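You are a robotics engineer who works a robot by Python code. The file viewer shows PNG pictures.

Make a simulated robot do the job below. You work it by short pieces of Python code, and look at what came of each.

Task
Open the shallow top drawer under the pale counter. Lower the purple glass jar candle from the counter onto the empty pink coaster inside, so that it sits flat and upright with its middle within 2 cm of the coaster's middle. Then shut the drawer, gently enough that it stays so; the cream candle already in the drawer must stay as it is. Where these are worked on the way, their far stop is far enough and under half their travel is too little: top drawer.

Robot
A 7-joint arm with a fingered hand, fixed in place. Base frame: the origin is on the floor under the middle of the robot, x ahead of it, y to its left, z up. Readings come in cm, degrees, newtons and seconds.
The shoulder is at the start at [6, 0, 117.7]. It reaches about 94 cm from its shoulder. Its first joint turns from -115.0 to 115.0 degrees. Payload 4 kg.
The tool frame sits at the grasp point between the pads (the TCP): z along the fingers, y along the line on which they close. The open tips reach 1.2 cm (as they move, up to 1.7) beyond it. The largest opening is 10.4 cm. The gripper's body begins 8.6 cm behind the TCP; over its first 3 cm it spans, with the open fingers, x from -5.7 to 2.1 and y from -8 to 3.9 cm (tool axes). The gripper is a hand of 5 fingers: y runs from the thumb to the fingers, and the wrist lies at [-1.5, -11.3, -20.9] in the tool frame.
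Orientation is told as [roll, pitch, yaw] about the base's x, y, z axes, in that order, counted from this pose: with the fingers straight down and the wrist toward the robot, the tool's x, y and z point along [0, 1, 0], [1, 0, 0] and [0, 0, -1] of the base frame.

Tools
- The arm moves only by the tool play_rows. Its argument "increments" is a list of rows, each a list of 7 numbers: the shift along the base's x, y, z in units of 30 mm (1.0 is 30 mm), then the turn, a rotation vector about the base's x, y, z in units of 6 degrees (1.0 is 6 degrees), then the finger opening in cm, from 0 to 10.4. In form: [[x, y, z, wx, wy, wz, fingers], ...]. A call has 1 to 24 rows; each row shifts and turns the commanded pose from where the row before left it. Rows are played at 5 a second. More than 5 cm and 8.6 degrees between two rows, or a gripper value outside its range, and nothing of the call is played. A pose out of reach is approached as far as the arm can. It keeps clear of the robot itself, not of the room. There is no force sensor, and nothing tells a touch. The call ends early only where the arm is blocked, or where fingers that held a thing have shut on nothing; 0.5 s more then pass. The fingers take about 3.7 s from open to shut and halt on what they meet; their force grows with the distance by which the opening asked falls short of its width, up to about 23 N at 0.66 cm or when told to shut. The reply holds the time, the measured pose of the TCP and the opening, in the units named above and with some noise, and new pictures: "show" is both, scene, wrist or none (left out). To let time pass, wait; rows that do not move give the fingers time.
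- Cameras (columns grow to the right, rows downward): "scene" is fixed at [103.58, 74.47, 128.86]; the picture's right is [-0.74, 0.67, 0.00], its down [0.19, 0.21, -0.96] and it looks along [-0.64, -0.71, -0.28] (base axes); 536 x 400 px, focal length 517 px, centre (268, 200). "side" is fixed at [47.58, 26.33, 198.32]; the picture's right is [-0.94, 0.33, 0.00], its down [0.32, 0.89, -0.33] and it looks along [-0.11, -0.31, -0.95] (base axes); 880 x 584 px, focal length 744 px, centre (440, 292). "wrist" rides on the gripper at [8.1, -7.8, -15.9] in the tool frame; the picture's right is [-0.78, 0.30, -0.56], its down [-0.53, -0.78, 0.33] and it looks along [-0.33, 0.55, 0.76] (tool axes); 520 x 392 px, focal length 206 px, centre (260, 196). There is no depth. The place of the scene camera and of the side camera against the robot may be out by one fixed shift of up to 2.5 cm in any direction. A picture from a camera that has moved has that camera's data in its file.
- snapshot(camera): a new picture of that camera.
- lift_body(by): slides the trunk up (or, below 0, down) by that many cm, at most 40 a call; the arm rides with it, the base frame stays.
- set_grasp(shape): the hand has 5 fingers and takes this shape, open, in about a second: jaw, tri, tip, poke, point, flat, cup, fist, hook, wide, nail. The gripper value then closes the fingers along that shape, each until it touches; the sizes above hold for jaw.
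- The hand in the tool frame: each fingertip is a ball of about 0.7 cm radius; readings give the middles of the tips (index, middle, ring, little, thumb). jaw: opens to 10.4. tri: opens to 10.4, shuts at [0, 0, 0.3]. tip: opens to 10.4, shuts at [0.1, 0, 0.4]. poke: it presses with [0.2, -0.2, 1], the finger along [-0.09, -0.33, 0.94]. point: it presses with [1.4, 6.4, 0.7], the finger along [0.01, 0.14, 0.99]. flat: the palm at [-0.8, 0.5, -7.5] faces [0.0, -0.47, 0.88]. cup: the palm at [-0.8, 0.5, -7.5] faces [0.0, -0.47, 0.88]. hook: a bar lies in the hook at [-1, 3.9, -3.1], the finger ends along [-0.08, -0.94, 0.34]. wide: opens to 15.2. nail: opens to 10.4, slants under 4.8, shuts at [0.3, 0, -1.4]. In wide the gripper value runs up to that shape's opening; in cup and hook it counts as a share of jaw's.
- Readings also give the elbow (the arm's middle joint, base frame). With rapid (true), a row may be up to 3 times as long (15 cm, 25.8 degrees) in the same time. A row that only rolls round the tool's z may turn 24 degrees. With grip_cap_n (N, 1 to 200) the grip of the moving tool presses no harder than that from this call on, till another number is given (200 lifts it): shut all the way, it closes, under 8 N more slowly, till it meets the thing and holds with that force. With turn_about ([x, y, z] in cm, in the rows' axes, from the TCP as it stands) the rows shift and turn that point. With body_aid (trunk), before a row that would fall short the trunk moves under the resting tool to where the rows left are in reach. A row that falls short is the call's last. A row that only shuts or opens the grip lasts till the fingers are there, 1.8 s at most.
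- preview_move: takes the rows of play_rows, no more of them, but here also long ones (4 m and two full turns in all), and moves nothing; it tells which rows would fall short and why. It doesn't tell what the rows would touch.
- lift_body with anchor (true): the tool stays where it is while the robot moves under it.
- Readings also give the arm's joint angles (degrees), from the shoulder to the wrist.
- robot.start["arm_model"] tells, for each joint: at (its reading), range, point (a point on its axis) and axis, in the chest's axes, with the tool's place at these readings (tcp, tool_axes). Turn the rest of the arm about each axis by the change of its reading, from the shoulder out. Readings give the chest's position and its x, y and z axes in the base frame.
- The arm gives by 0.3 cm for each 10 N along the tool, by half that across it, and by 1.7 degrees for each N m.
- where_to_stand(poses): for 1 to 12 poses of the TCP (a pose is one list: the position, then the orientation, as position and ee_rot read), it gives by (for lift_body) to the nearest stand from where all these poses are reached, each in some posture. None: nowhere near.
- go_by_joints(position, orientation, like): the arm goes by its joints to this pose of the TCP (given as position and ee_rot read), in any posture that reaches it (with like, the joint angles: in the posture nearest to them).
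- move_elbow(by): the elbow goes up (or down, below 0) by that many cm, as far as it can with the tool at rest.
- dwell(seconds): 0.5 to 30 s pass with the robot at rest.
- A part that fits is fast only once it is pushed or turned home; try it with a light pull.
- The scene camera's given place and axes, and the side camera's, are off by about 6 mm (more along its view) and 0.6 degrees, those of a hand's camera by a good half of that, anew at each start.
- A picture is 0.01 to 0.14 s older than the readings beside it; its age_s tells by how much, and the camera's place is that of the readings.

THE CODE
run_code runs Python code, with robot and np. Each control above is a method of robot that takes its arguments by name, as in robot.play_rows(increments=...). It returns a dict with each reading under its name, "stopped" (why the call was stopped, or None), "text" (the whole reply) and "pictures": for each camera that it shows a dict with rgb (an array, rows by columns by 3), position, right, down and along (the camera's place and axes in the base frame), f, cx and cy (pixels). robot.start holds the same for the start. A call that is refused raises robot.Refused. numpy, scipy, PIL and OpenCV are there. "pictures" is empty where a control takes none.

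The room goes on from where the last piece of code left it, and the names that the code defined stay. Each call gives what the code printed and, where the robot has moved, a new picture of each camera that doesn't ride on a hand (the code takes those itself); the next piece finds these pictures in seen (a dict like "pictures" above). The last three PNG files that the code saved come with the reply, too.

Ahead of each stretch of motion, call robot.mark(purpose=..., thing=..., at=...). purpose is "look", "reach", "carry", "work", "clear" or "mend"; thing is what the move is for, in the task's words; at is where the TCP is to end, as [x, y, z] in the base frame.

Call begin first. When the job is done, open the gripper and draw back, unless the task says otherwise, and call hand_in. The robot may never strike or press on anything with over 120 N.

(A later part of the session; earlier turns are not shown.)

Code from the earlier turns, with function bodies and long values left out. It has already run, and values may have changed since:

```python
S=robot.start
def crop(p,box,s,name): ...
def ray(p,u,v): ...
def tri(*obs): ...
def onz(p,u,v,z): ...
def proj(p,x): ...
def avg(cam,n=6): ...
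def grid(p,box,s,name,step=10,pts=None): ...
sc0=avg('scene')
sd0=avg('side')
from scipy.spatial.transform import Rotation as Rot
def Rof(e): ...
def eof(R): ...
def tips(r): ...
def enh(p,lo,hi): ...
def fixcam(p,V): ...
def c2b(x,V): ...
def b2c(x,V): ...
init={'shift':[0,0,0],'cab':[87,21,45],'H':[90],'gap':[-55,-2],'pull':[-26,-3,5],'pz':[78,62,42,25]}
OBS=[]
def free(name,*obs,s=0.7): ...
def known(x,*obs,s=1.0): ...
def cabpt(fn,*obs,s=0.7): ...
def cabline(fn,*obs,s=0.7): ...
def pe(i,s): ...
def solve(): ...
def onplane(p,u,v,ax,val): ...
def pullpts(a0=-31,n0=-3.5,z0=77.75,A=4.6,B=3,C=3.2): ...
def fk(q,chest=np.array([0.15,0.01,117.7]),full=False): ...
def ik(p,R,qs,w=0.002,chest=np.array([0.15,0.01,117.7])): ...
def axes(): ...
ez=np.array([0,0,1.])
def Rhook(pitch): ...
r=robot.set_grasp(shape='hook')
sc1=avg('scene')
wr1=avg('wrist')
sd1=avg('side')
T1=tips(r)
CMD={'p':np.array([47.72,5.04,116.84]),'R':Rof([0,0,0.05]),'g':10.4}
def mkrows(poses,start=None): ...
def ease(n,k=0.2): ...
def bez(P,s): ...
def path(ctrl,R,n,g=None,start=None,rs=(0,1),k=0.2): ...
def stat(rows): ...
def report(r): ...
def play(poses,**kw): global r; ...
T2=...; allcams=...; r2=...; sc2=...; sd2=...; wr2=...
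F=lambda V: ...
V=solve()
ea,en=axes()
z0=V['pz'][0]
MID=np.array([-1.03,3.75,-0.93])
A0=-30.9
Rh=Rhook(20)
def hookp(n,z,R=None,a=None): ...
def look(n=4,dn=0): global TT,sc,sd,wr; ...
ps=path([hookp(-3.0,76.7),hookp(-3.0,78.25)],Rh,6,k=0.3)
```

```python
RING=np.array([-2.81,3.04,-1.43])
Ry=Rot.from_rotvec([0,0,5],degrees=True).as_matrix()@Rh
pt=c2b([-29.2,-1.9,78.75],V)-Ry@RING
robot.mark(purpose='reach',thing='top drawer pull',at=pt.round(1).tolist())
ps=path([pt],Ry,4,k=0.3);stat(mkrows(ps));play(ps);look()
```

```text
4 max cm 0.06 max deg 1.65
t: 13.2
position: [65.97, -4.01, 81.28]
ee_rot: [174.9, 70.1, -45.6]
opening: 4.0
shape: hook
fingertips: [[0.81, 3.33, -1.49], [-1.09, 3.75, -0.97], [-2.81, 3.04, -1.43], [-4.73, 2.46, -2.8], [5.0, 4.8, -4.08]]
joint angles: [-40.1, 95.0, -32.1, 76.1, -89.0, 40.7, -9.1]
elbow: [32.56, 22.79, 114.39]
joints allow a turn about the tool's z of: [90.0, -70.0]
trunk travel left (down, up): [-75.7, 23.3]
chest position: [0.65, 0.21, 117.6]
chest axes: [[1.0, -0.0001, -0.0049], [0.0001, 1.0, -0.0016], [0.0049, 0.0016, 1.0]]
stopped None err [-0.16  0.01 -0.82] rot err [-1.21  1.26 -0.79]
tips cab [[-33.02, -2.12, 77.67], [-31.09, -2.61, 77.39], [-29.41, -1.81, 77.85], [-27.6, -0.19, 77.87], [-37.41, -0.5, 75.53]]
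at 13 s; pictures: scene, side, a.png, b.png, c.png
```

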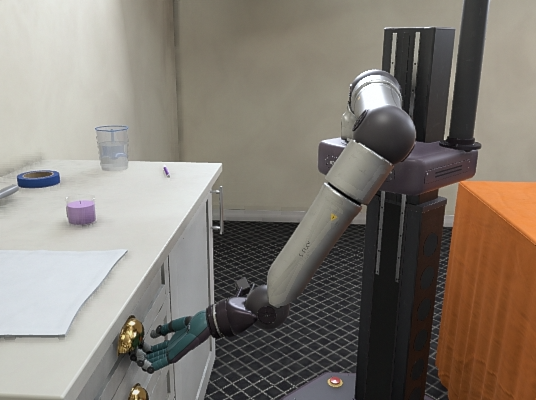

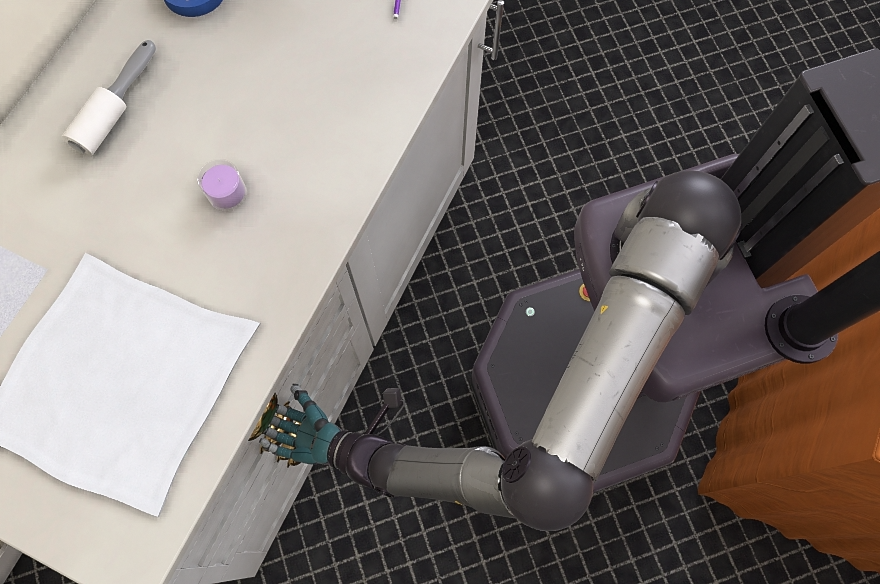

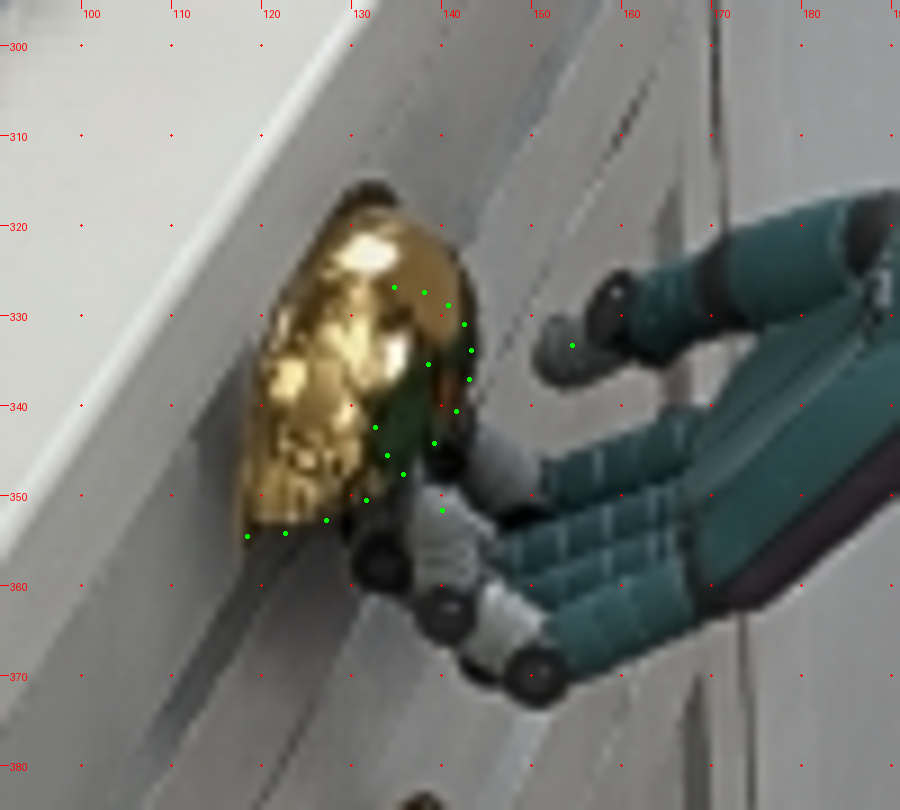

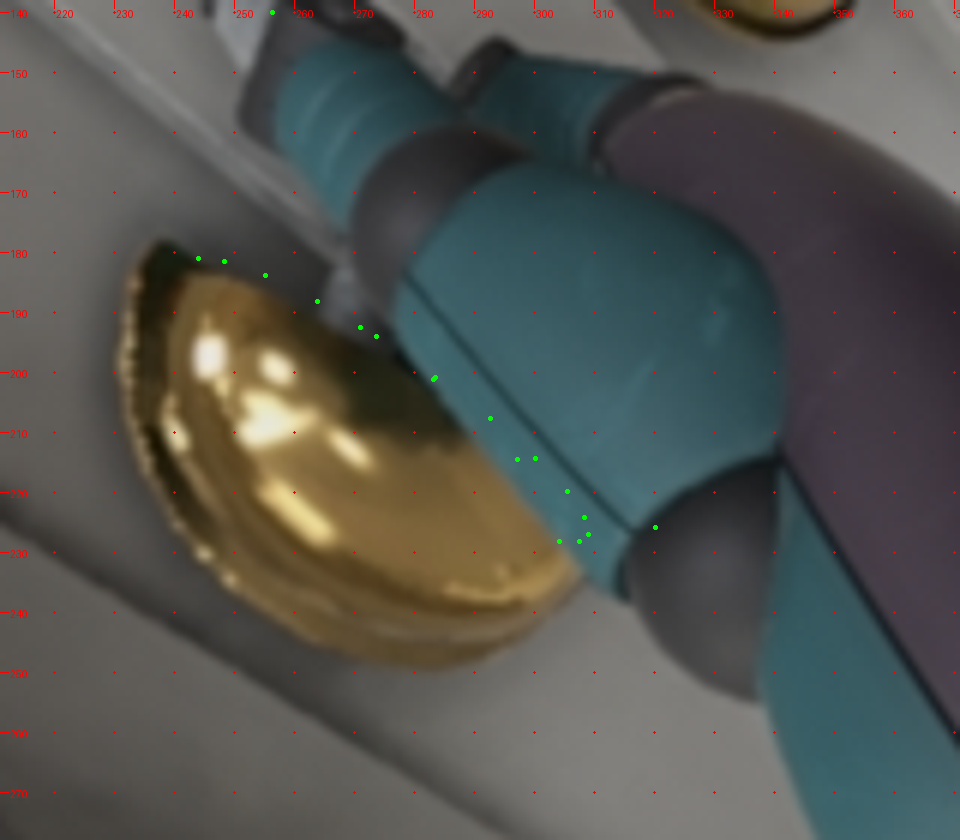

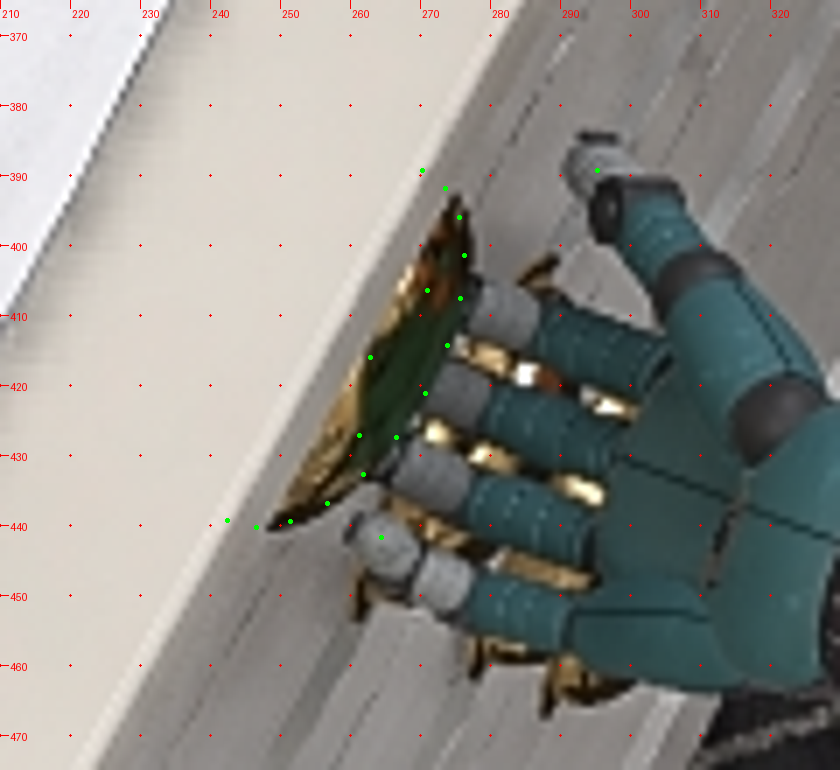

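```python
def defl(q,cp,ca,pos,e):
    C=np.array(ca).T;a,B=fk(q,np.zeros(3));a=np.array(cp)+C@a;B=C@B
    M=np.array([ea,en,ez])
    print('fk',a.round(2),eof(B).round(1),'meas-fk (a,n,z)',(M@(np.array(pos)-a)).round(2),'rot',(M@Rot.from_matrix(Rof(e)@B.T).as_rotvec(degrees=True)).round(2))
def dr(r): defl(r['joint angles'],r['chest position'],r['chest axes'],r['position'],r['ee_rot'])
dr(S);dr(r2)
defl([-37.0, 96.2, -28.7, 69.9, -82.9, 44.9, -15.4],[0.2, 0.13, 117.61],[[1.0, 0.0, -0.0018], [0.0, 1.0, -0.0015], [0.0018, 0.0015, 1.0]],[65.94, -3.96, 80.3],[179.8, 69.9, -45.3])
defl([-37.8, 94.0, -29.1, 72.8, -83.4, 43.8, -16.2],[0.33, 0.23, 117.61],[[1.0, 0.0002, -0.0029], [-0.0002, 1.0, -0.0019], [0.0029, 0.0019, 1.0]],[65.89, -3.9, 81.38],[175.8, 70.3, -48.6])
dr(r);print(CMD['p'],eof(CMD['R']))
s=robot.snapshot(camera='wrist');print(s['text'])
sc,sd,wr=allcams(10)
crop(enh(sc,0,170),(110,315,170,380),16,'a.png');crop(enh(sd,0,200),(240,390,305,460),15,'b.png');crop(wr,(0,0,520,392),2,'c.png')
```

```text
fk [ 47.77   4.85 116.91] [-0.  -0.   0.1] meas-fk (a,n,z) [ 0.09  0.18 -0.06] rot [0.03 0.01 0.03]
fk [62.31  0.15 80.27] [-179.7   75.   -44.8] meas-fk (a,n,z) [-0.04 -0.06 -0.08] rot [ 0.14  0.07 -0.06]
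fk [65.97 -4.08 80.39] [-180.    69.8  -45.1] meas-fk (a,n,z) [ 0.06  0.11 -0.09] rot [0.07 0.08 0.05]
fk [65.85 -3.94 81.59] [175.9  70.3 -48.6] meas-fk (a,n,z) [ 0.05  0.   -0.21] rot [-0.01  0.04  0.12]
fk [66.02 -4.03 81.41] [175.3  70.1 -45.1] meas-fk (a,n,z) [-0.02  0.05 -0.13] rot [-0.04  0.15 -0.11]
[66.13369772 -4.01760821 82.09575437] [180.          70.         -40.01132452]
taken
at 13 s; pictures: a.png, b.png, c.png
```

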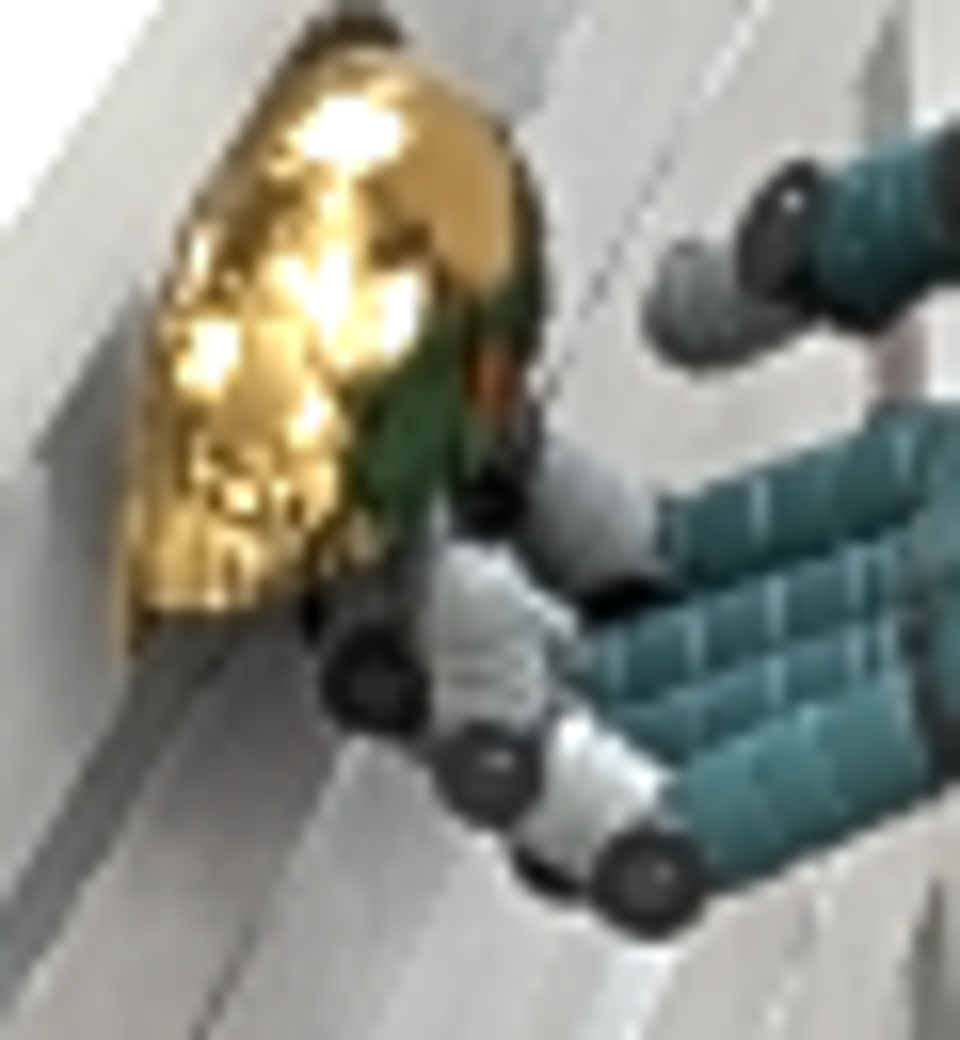

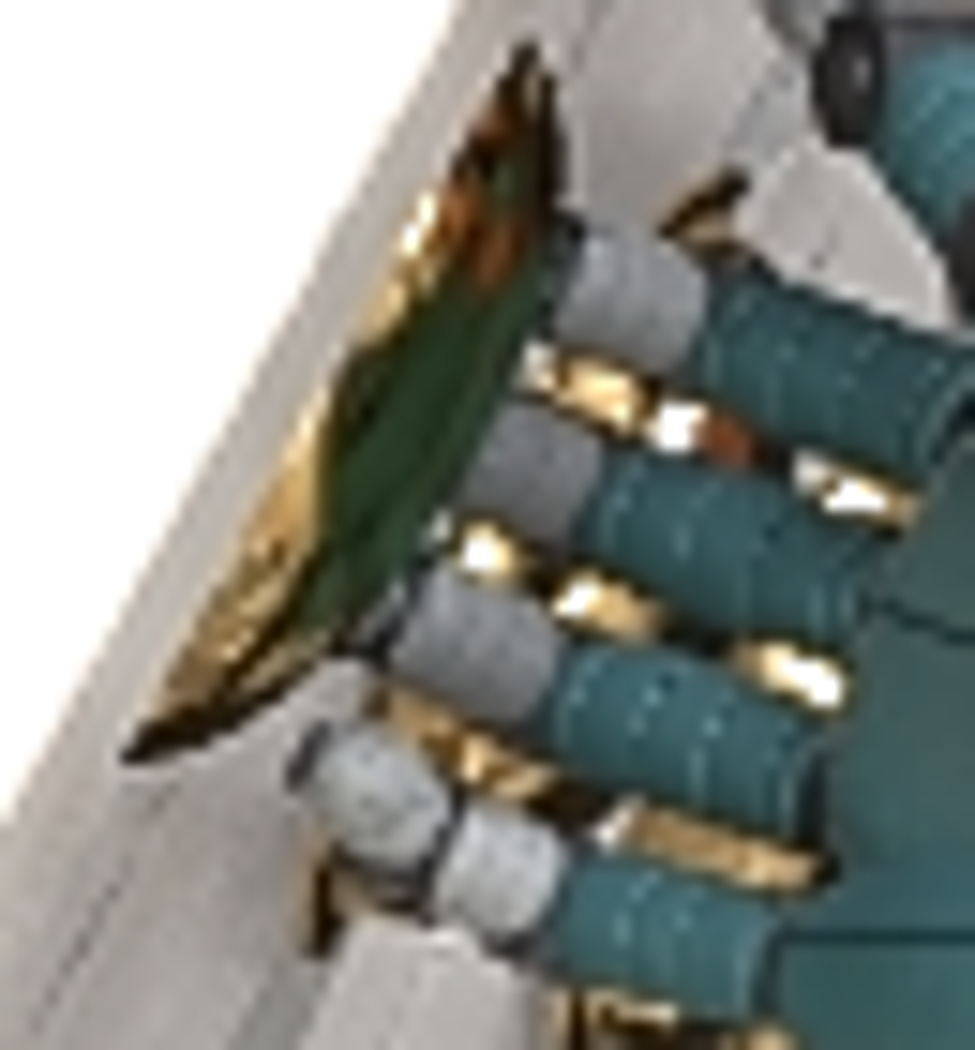

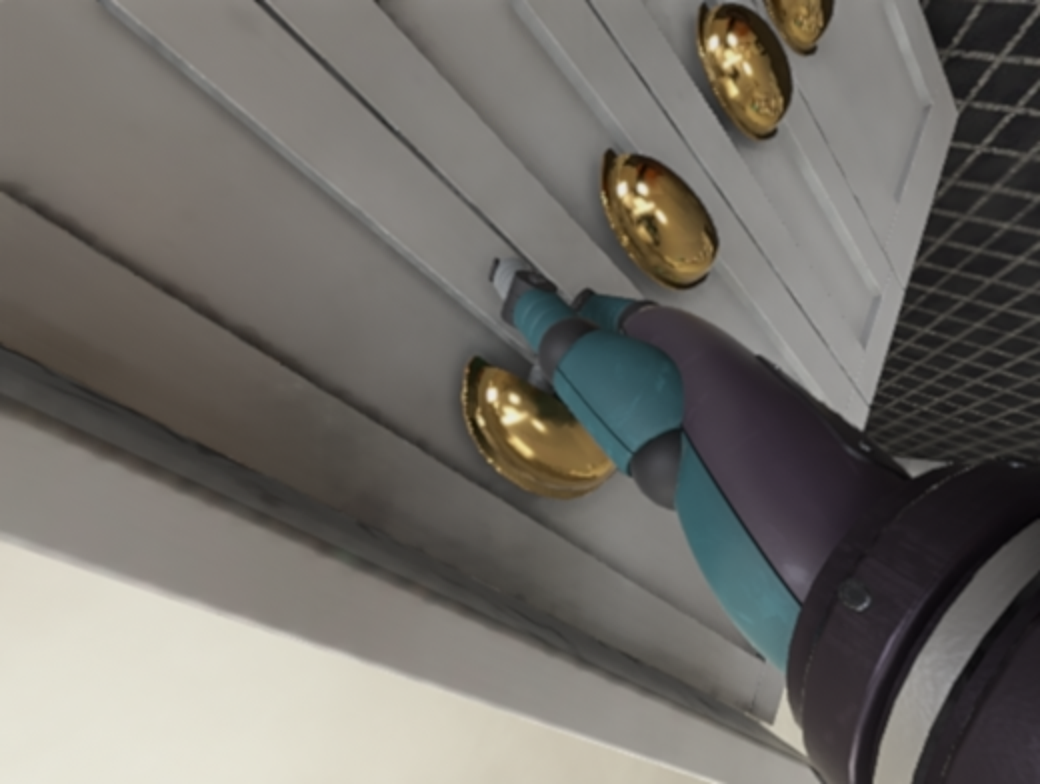

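```python
LIT=np.array([-4.73,2.46,-2.8])
Rr=Rot.from_rotvec(en*14,degrees=True).as_matrix()@Rot.from_rotvec([0,0,4],degrees=True).as_matrix()@Rh
pt=c2b([-27.55,-0.19,77.7],V)-Rr@LIT
print(b2c(pt+np.array(r['fingertips'])@Rr.T,V).round(2))
robot.mark(purpose='reach',thing='top drawer pull',at=pt.round(1).tolist())
ps=path([pt],Rr,5,k=0.3);stat(mkrows(ps));play(ps);look()
```

```text
[[-32.9   -2.1   78.65]
 [-31.07  -2.6   77.97]
 [-29.33  -1.81  78.06]
 [-27.55  -0.19  77.7 ]
 [-37.63  -0.47  77.5 ]]
5 max cm 0.2 max deg 3.63
t: 14.7
position: [66.48, -3.45, 82.12]
ee_rot: [142.8, 66.4, -75.5]
opening: 4.0
shape: hook
fingertips: [[0.81, 3.33, -1.49], [-0.97, 3.72, -1.11], [-2.81, 3.04, -1.43], [-4.66, 1.99, -2.98], [5.0, 4.8, -4.08]]
joint angles: [-37.8, 93.8, -29.3, 73.1, -83.5, 43.6, -29.3]
elbow: [33.74, 21.53, 115.43]
joints allow a turn about the tool's z of: [120.0, -60.0]
trunk travel left (down, up): [-75.7, 23.3]
chest position: [0.25, 0.08, 117.52]
chest axes: [[1.0, 0.0, -0.0019], [0.0, 1.0, -0.0015], [0.0019, 0.0015, 1.0]]
stopped None err [-0.09 -0.07  0.14] rot err [-0.15 -0.11  0.25]
tips cab [[-33.01, -2.11, 78.79], [-31.31, -2.46, 78.12], [-29.44, -1.8, 78.2], [-27.67, 0.15, 78.22], [-37.75, -0.5, 77.63]]
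at 15 s; pictures: scene, side, a.png, b.png, c.png
```

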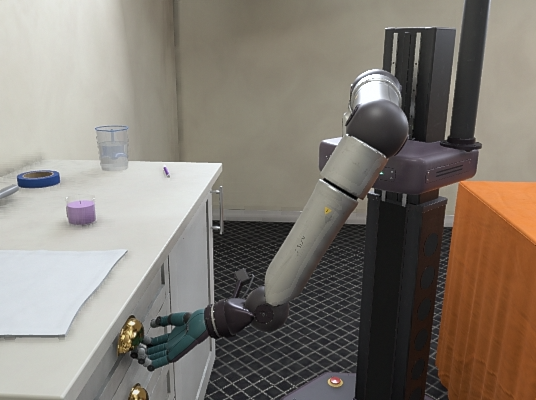

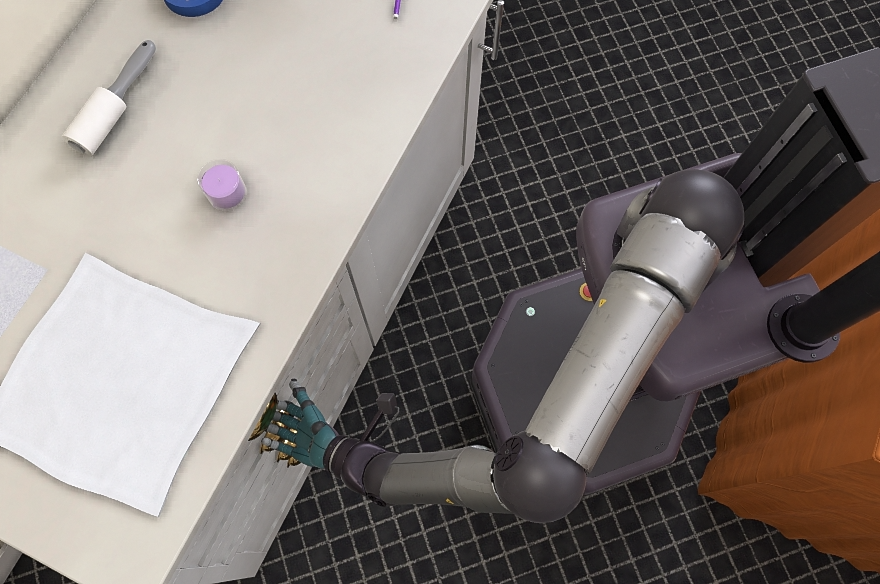

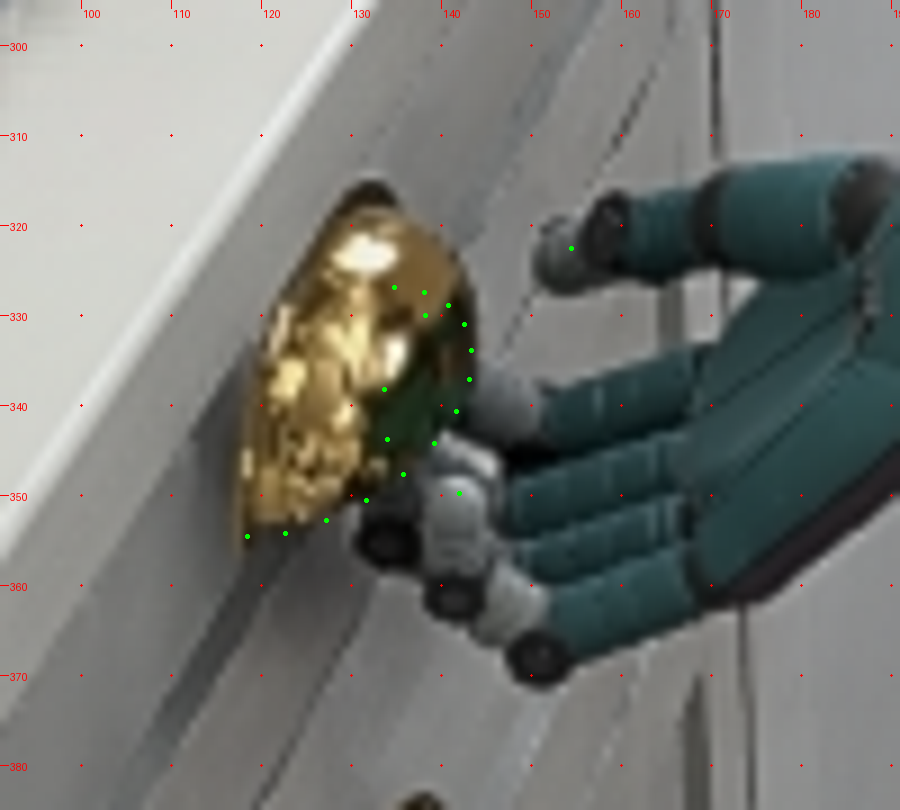

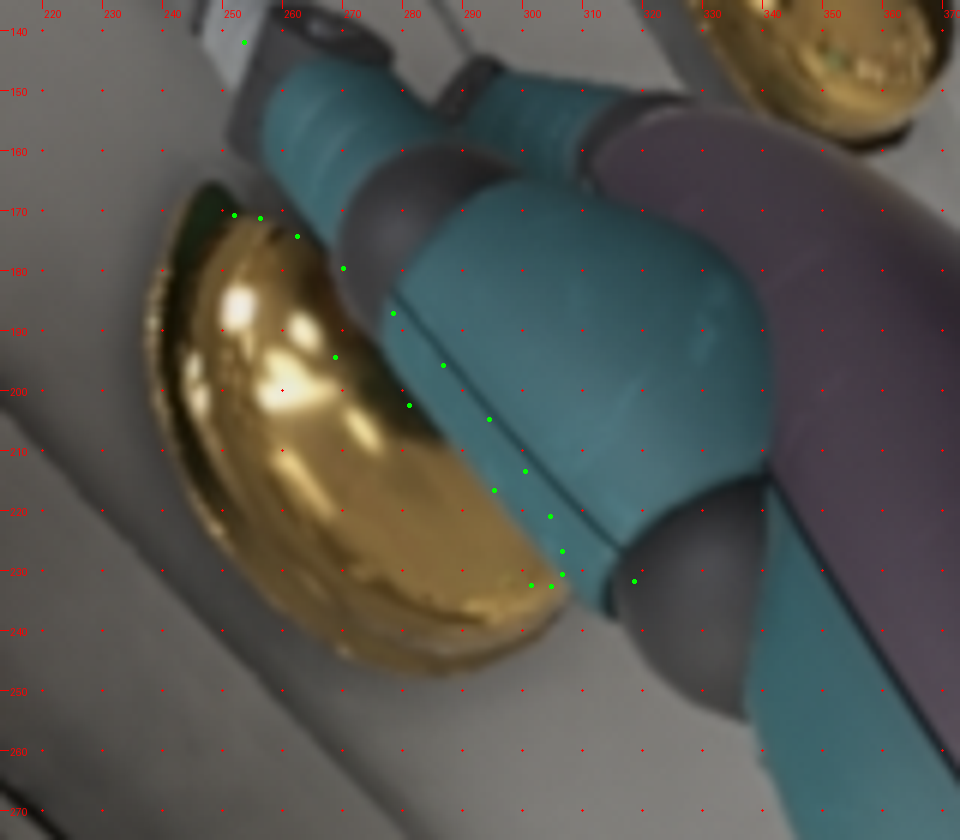

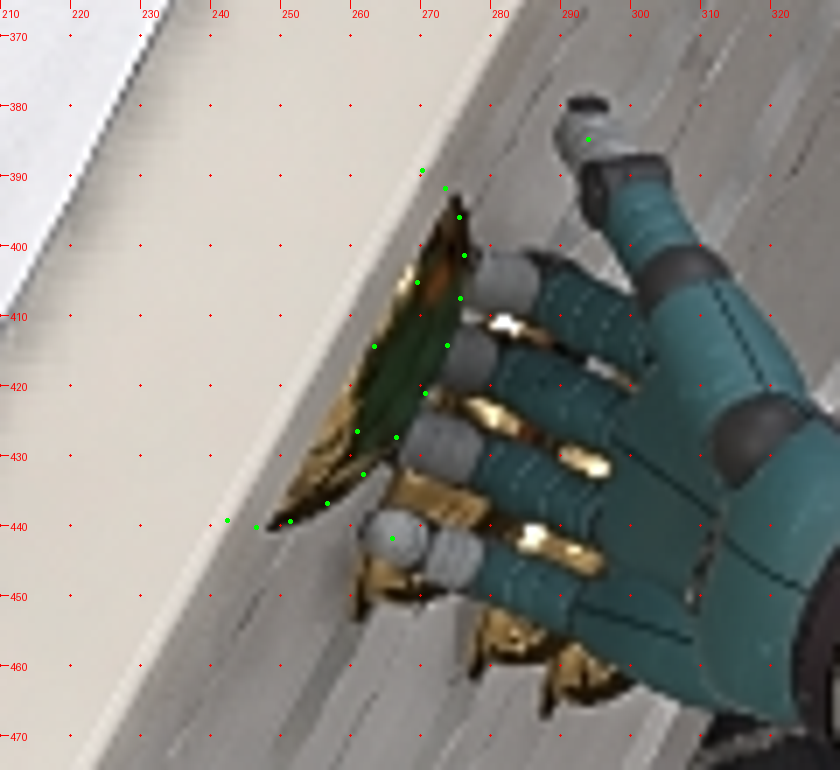

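```python
PH=CMD['p']+ez*0.2
robot.mark(purpose='work',thing='top drawer',at=(PH+en*30).round(1).tolist())
ps=path([PH+en*0.3,PH+en*10],Rr,14,k=0.3);stat(mkrows(ps));play(ps);look(dn=9.6)
```

```text
14 max cm 1.42 max deg 0.0
t: 17.8
position: [59.64, 3.47, 82.31]
ee_rot: [142.9, 66.2, -75.8]
opening: 3.97
shape: hook
fingertips: [[0.81, 3.33, -1.49], [-0.97, 3.72, -1.11], [-2.91, 3.06, -1.62], [-4.66, 1.99, -2.98], [5.0, 4.8, -4.08]]
joint angles: [-48.1, 90.4, -23.9, 81.0, -78.1, 50.4, -27.7]
elbow: [29.4, 26.11, 117.19]
joints allow a turn about the tool's z of: [80.0, -60.0]
trunk travel left (down, up): [-75.7, 23.3]
chest position: [0.23, 0.07, 117.53]
chest axes: [[1.0, -0.0001, -0.0017], [0.0001, 1.0, -0.0014], [0.0017, 0.0014, 1.0]]
stopped None err [ 0.14 -0.22  0.13] rot err [-0.33 -0.2  -0.14]
tips cab [[-32.96, 7.63, 78.98], [-31.26, 7.25, 78.31], [-29.32, 8.09, 78.28], [-27.6, 9.84, 78.4], [-37.69, 9.26, 77.82]]
at 18 s; pictures: scene, side, a.png, b.png, c.png
```

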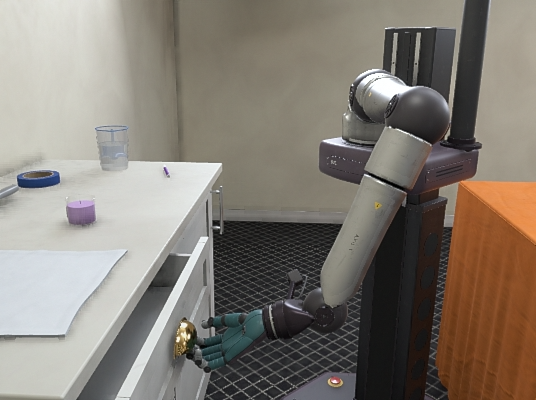

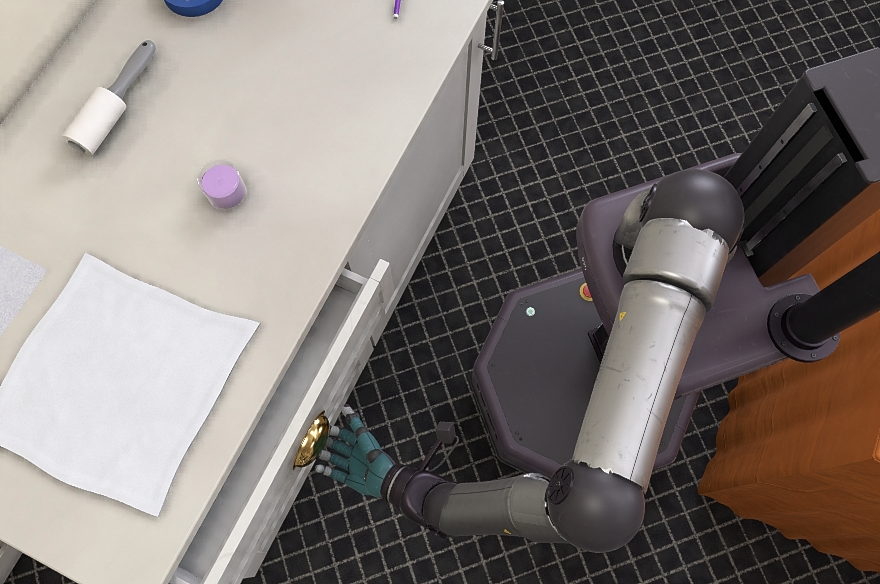

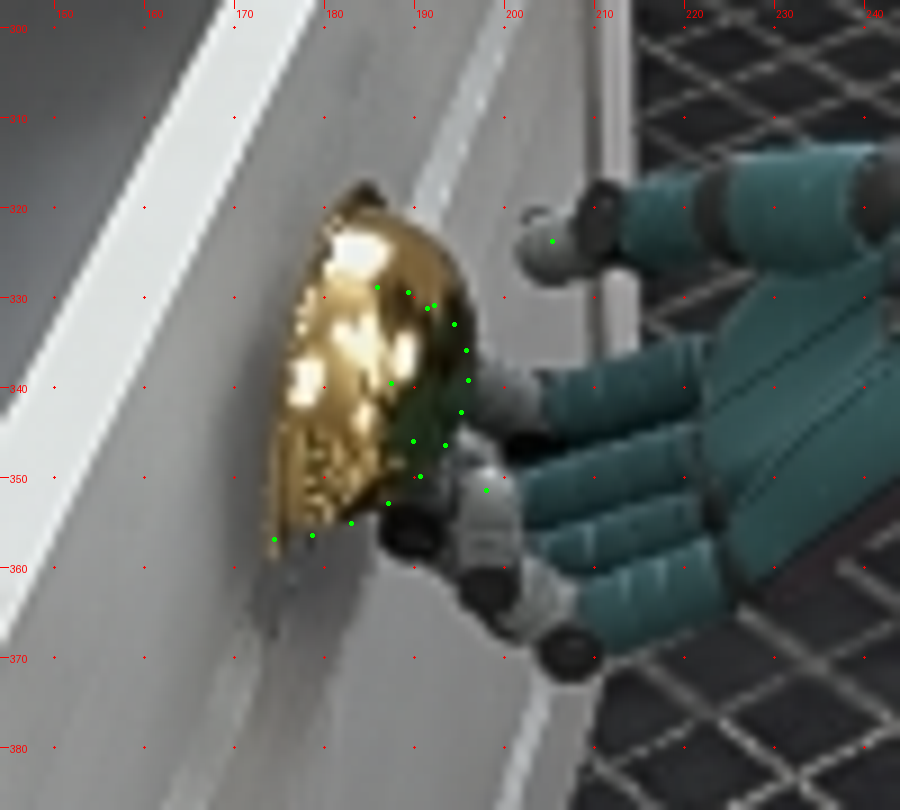

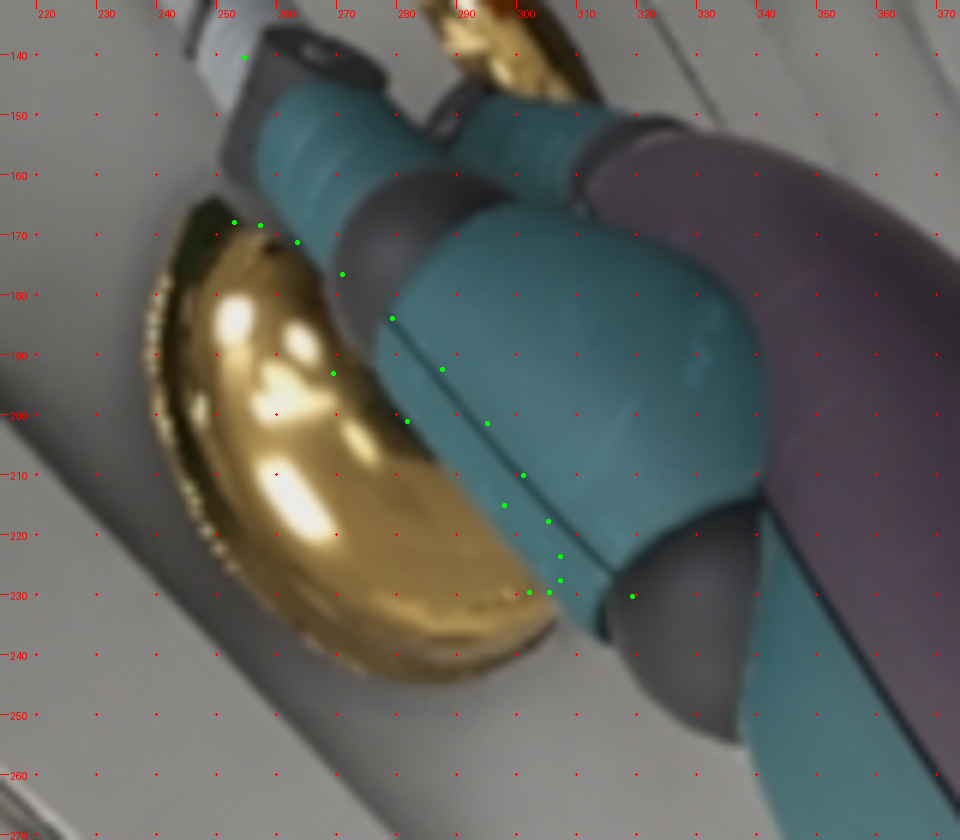

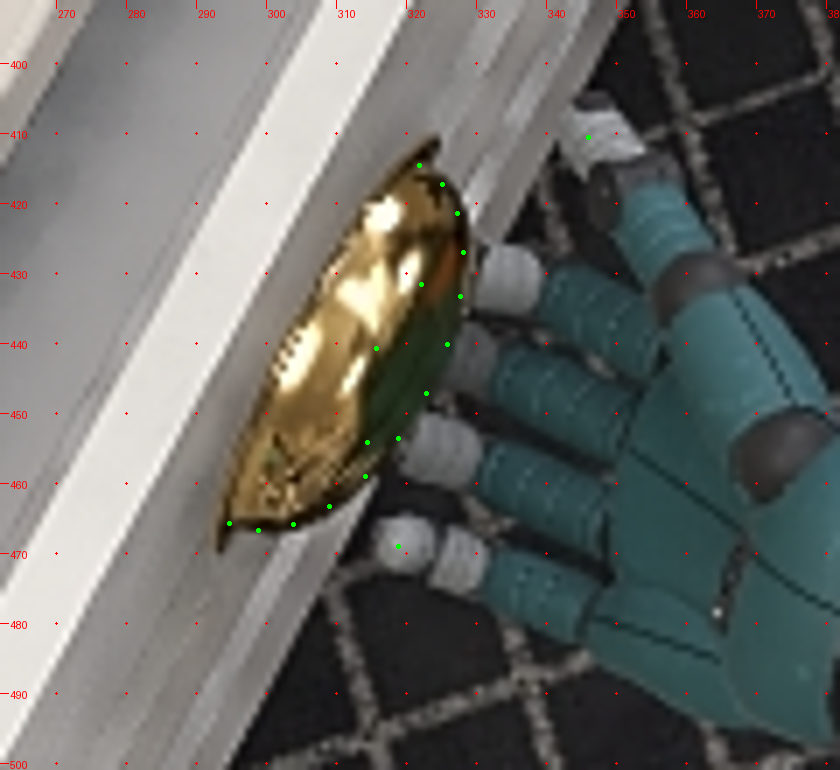

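```python
ps=path([PH+en*25],Rr,14,k=0.3);stat(mkrows(ps));play(ps)
sc,sd,wr=allcams(4);grid(sd,(180,240,520,584),3,'a.png',20)
```

```text
14 max cm 1.41 max deg 0.0
t: 21.0
position: [48.91, 14.0, 82.29]
ee_rot: [143.2, 66.1, -75.5]
opening: 3.97
shape: hook
fingertips: [[0.82, 3.33, -1.59], [-0.97, 3.72, -1.11], [-2.78, 3.11, -1.6], [-4.66, 1.99, -2.98], [5.0, 4.8, -4.08]]
joint angles: [-60.5, 88.3, -13.1, 83.1, -68.5, 63.2, -27.8]
elbow: [23.26, 30.23, 119.49]
joints allow a turn about the tool's z of: [80.0, -60.0]
trunk travel left (down, up): [-75.7, 23.3]
chest position: [0.21, 0.29, 118.33]
chest axes: [[1.0, 0.0, -0.0014], [0.0, 1.0, -0.0018], [0.0014, 0.0018, 1.0]]
stopped None err [ 0.02 -0.3   0.11] rot err [-0.4  -0.34 -0.11]
tips cab [[-33.12, 22.74, 78.93], [-31.4, 22.27, 78.29], [-29.6, 23.06, 78.25], [-27.75, 24.87, 78.37], [-37.83, 24.28, 77.79]]
at 21 s; pictures: scene, side, a.png
```

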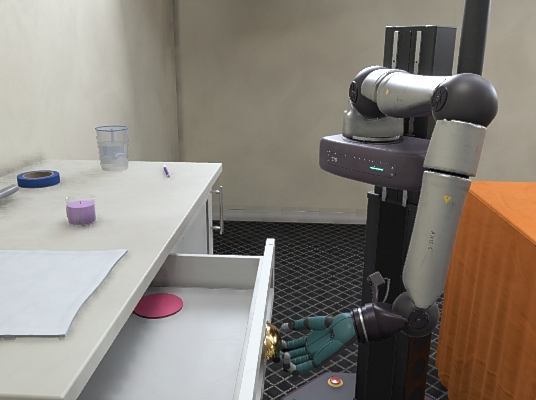

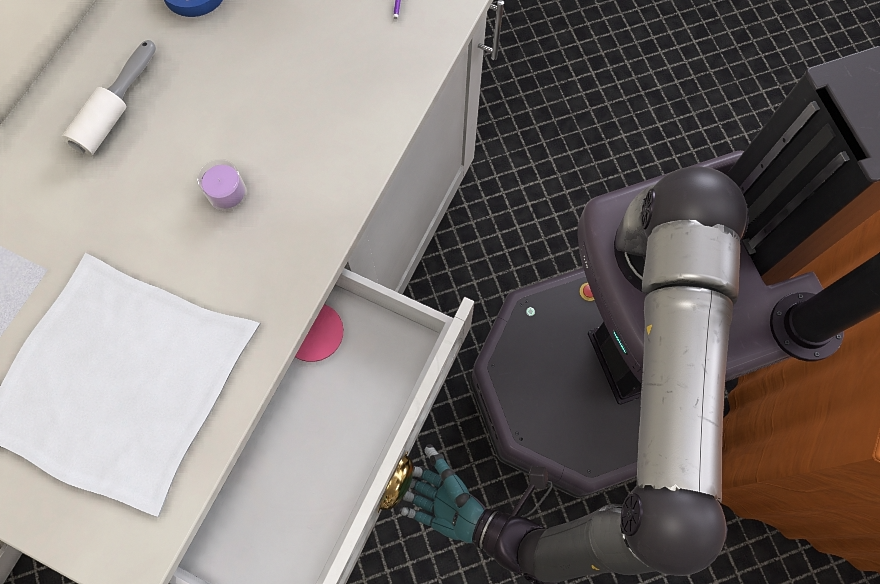

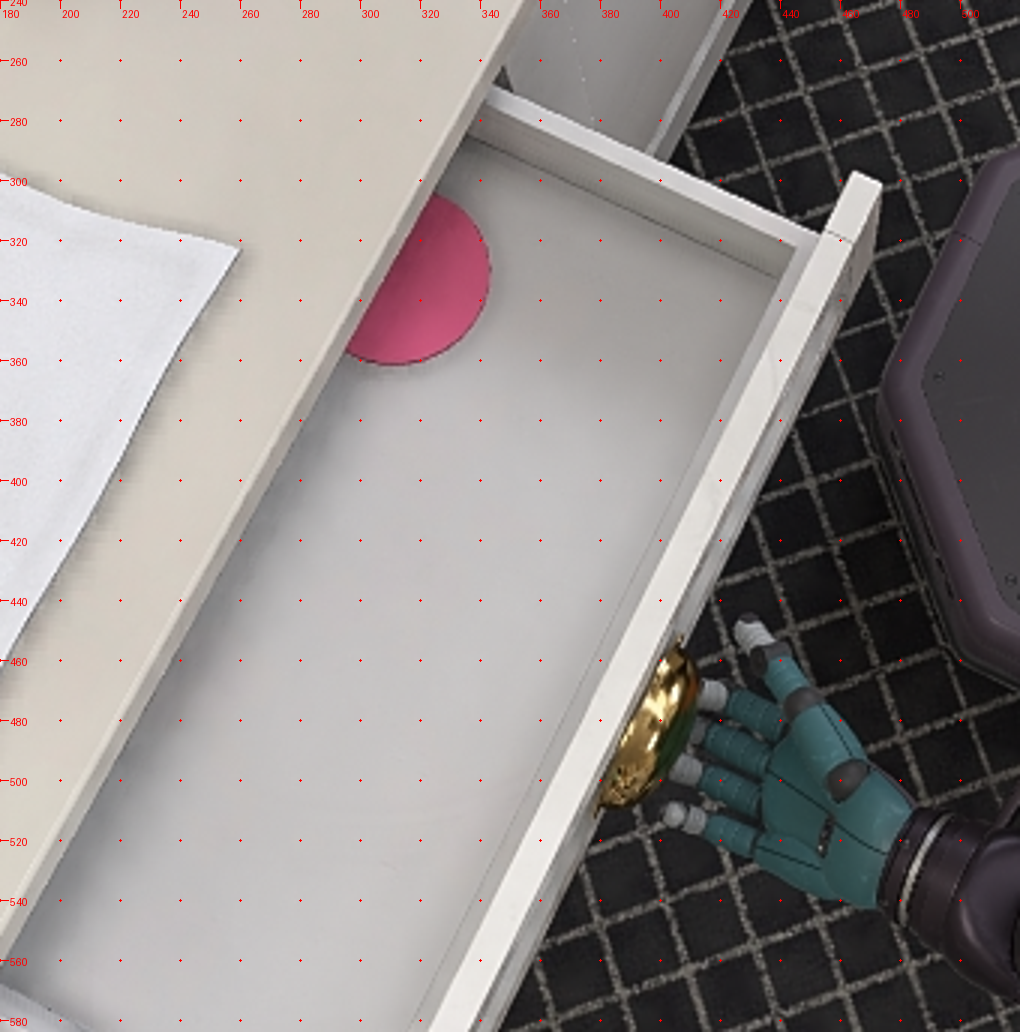

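```python
robot.mark(purpose='work',thing='top drawer',at=(PH+en*37).round(1).tolist())
for d,n in((31,8),(33,3),(35,3),(37,3)):
    play(path([PH+en*d],Rr,n,k=0.2))
    lag=(CMD['p']-np.array(r['position']))@en;print('>>>',d,lag)
    if lag>0.55 or r['stopped']:break
sc,sd,wr=allcams(6);grid(sd,(200,240,540,584),3,'a.png',20);grid(sc,(80,220,360,400),4,'b.png',20)
```

```text
t: 23.1
position: [44.8, 18.31, 82.36]
ee_rot: [143.1, 66.1, -75.6]
opening: 3.97
shape: hook
fingertips: [[0.82, 3.33, -1.59], [-0.97, 3.72, -1.11], [-2.78, 3.11, -1.6], [-4.66, 1.99, -2.98], [5.0, 4.8, -4.08]]
joint angles: [-65.1, 87.9, -9.1, 81.2, -64.2, 68.8, -28.9]
elbow: [20.97, 31.48, 119.7]
joints allow a turn about the tool's z of: [90.0, -50.0]
trunk travel left (down, up): [-76.4, 22.6]
chest position: [0.19, 0.29, 118.33]
chest axes: [[1.0, 0.0, -0.0012], [0.0, 1.0, -0.0019], [0.0012, 0.0019, 1.0]]
stopped None err [ 0.15 -0.23  0.18] rot err [-0.41 -0.3  -0.12]
tips cab [[-32.99, 28.7, 79.0], [-31.27, 28.23, 78.36], [-29.46, 29.02, 78.32], [-27.61, 30.82, 78.44], [-37.7, 30.24, 77.87]]
>>> 31 0.2690680366252847
t: 24.2
position: [43.29, 19.72, 82.28]
ee_rot: [143.1, 66.1, -75.6]
opening: 4.01
shape: hook
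fingertips: [[0.82, 3.33, -1.59], [-0.97, 3.72, -1.11], [-2.78, 3.11, -1.6], [-4.66, 1.99, -2.98], [5.0, 4.8, -4.08]]
joint angles: [-66.5, 87.9, -7.9, 80.4, -62.9, 70.7, -29.2]
elbow: [19.91, 32.25, 119.9]
joints allow a turn about the tool's z of: [90.0, -50.0]
trunk travel left (down, up): [-76.4, 22.6]
chest position: [0.18, 0.31, 118.33]
chest axes: [[1.0, 0.0, -0.0012], [0.0, 1.0, -0.002], [0.0012, 0.002, 1.0]]
stopped None err [ 0.05 -0.24  0.1 ] rot err [-0.41 -0.3  -0.12]
tips cab [[-33.06, 30.76, 78.92], [-31.34, 30.29, 78.28], [-29.53, 31.08, 78.24], [-27.68, 32.89, 78.36], [-37.77, 32.3, 77.79]]
>>> 33 0.20433025187112067
t: 25.3
position: [41.9, 21.09, 82.46]
ee_rot: [143.3, 66.2, -75.5]
opening: 4.01
shape: hook
fingertips: [[0.82, 3.33, -1.59], [-0.97, 3.72, -1.11], [-2.78, 3.11, -1.6], [-4.66, 1.99, -2.98], [5.0, 4.8, -4.08]]
joint angles: [-68.1, 87.8, -6.6, 79.3, -61.5, 72.7, -29.6]
elbow: [19.0, 32.37, 119.71]
joints allow a turn about the tool's z of: [90.0, -50.0]
trunk travel left (down, up): [-76.4, 22.6]
chest position: [0.18, 0.32, 118.33]
chest axes: [[1.0, 0.0, -0.0012], [0.0, 1.0, -0.0021], [0.0012, 0.0021, 1.0]]
stopped None err [ 0.08 -0.28  0.28] rot err [-0.29 -0.35 -0.2 ]
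tips cab [[-33.06, 32.72, 79.1], [-31.34, 32.25, 78.46], [-29.53, 33.04, 78.43], [-27.68, 34.84, 78.55], [-37.77, 34.27, 77.95]]
>>> 35 0.25271836911278805
t: 26.4
position: [40.55, 22.55, 82.32]
ee_rot: [143.2, 66.2, -75.6]
opening: 4.01
shape: hook
fingertips: [[0.82, 3.33, -1.59], [-0.97, 3.72, -1.11], [-2.78, 3.11, -1.6], [-4.66, 1.99, -2.98], [5.0, 4.8, -4.08]]
joint angles: [-69.5, 88.1, -5.4, 77.8, -60.2, 74.6, -30.2]
elbow: [18.25, 32.5, 119.69]
joints allow a turn about the tool's z of: [90.0, -50.0]
trunk travel left (down, up): [-76.4, 22.6]
chest position: [0.17, 0.31, 118.33]
chest axes: [[1.0, 0.0, -0.0011], [0.0, 1.0, -0.002], [0.0011, 0.002, 1.0]]
stopped None err [ 0.14 -0.24  0.14] rot err [-0.3  -0.31 -0.21]
tips cab [[-32.99, 34.71, 78.96], [-31.27, 34.24, 78.32], [-29.46, 35.02, 78.29], [-27.61, 36.83, 78.41], [-37.69, 36.26, 77.82]]
>>> 37 0.265732979211502
at 26 s; pictures: scene, side, a.png, b.png
```

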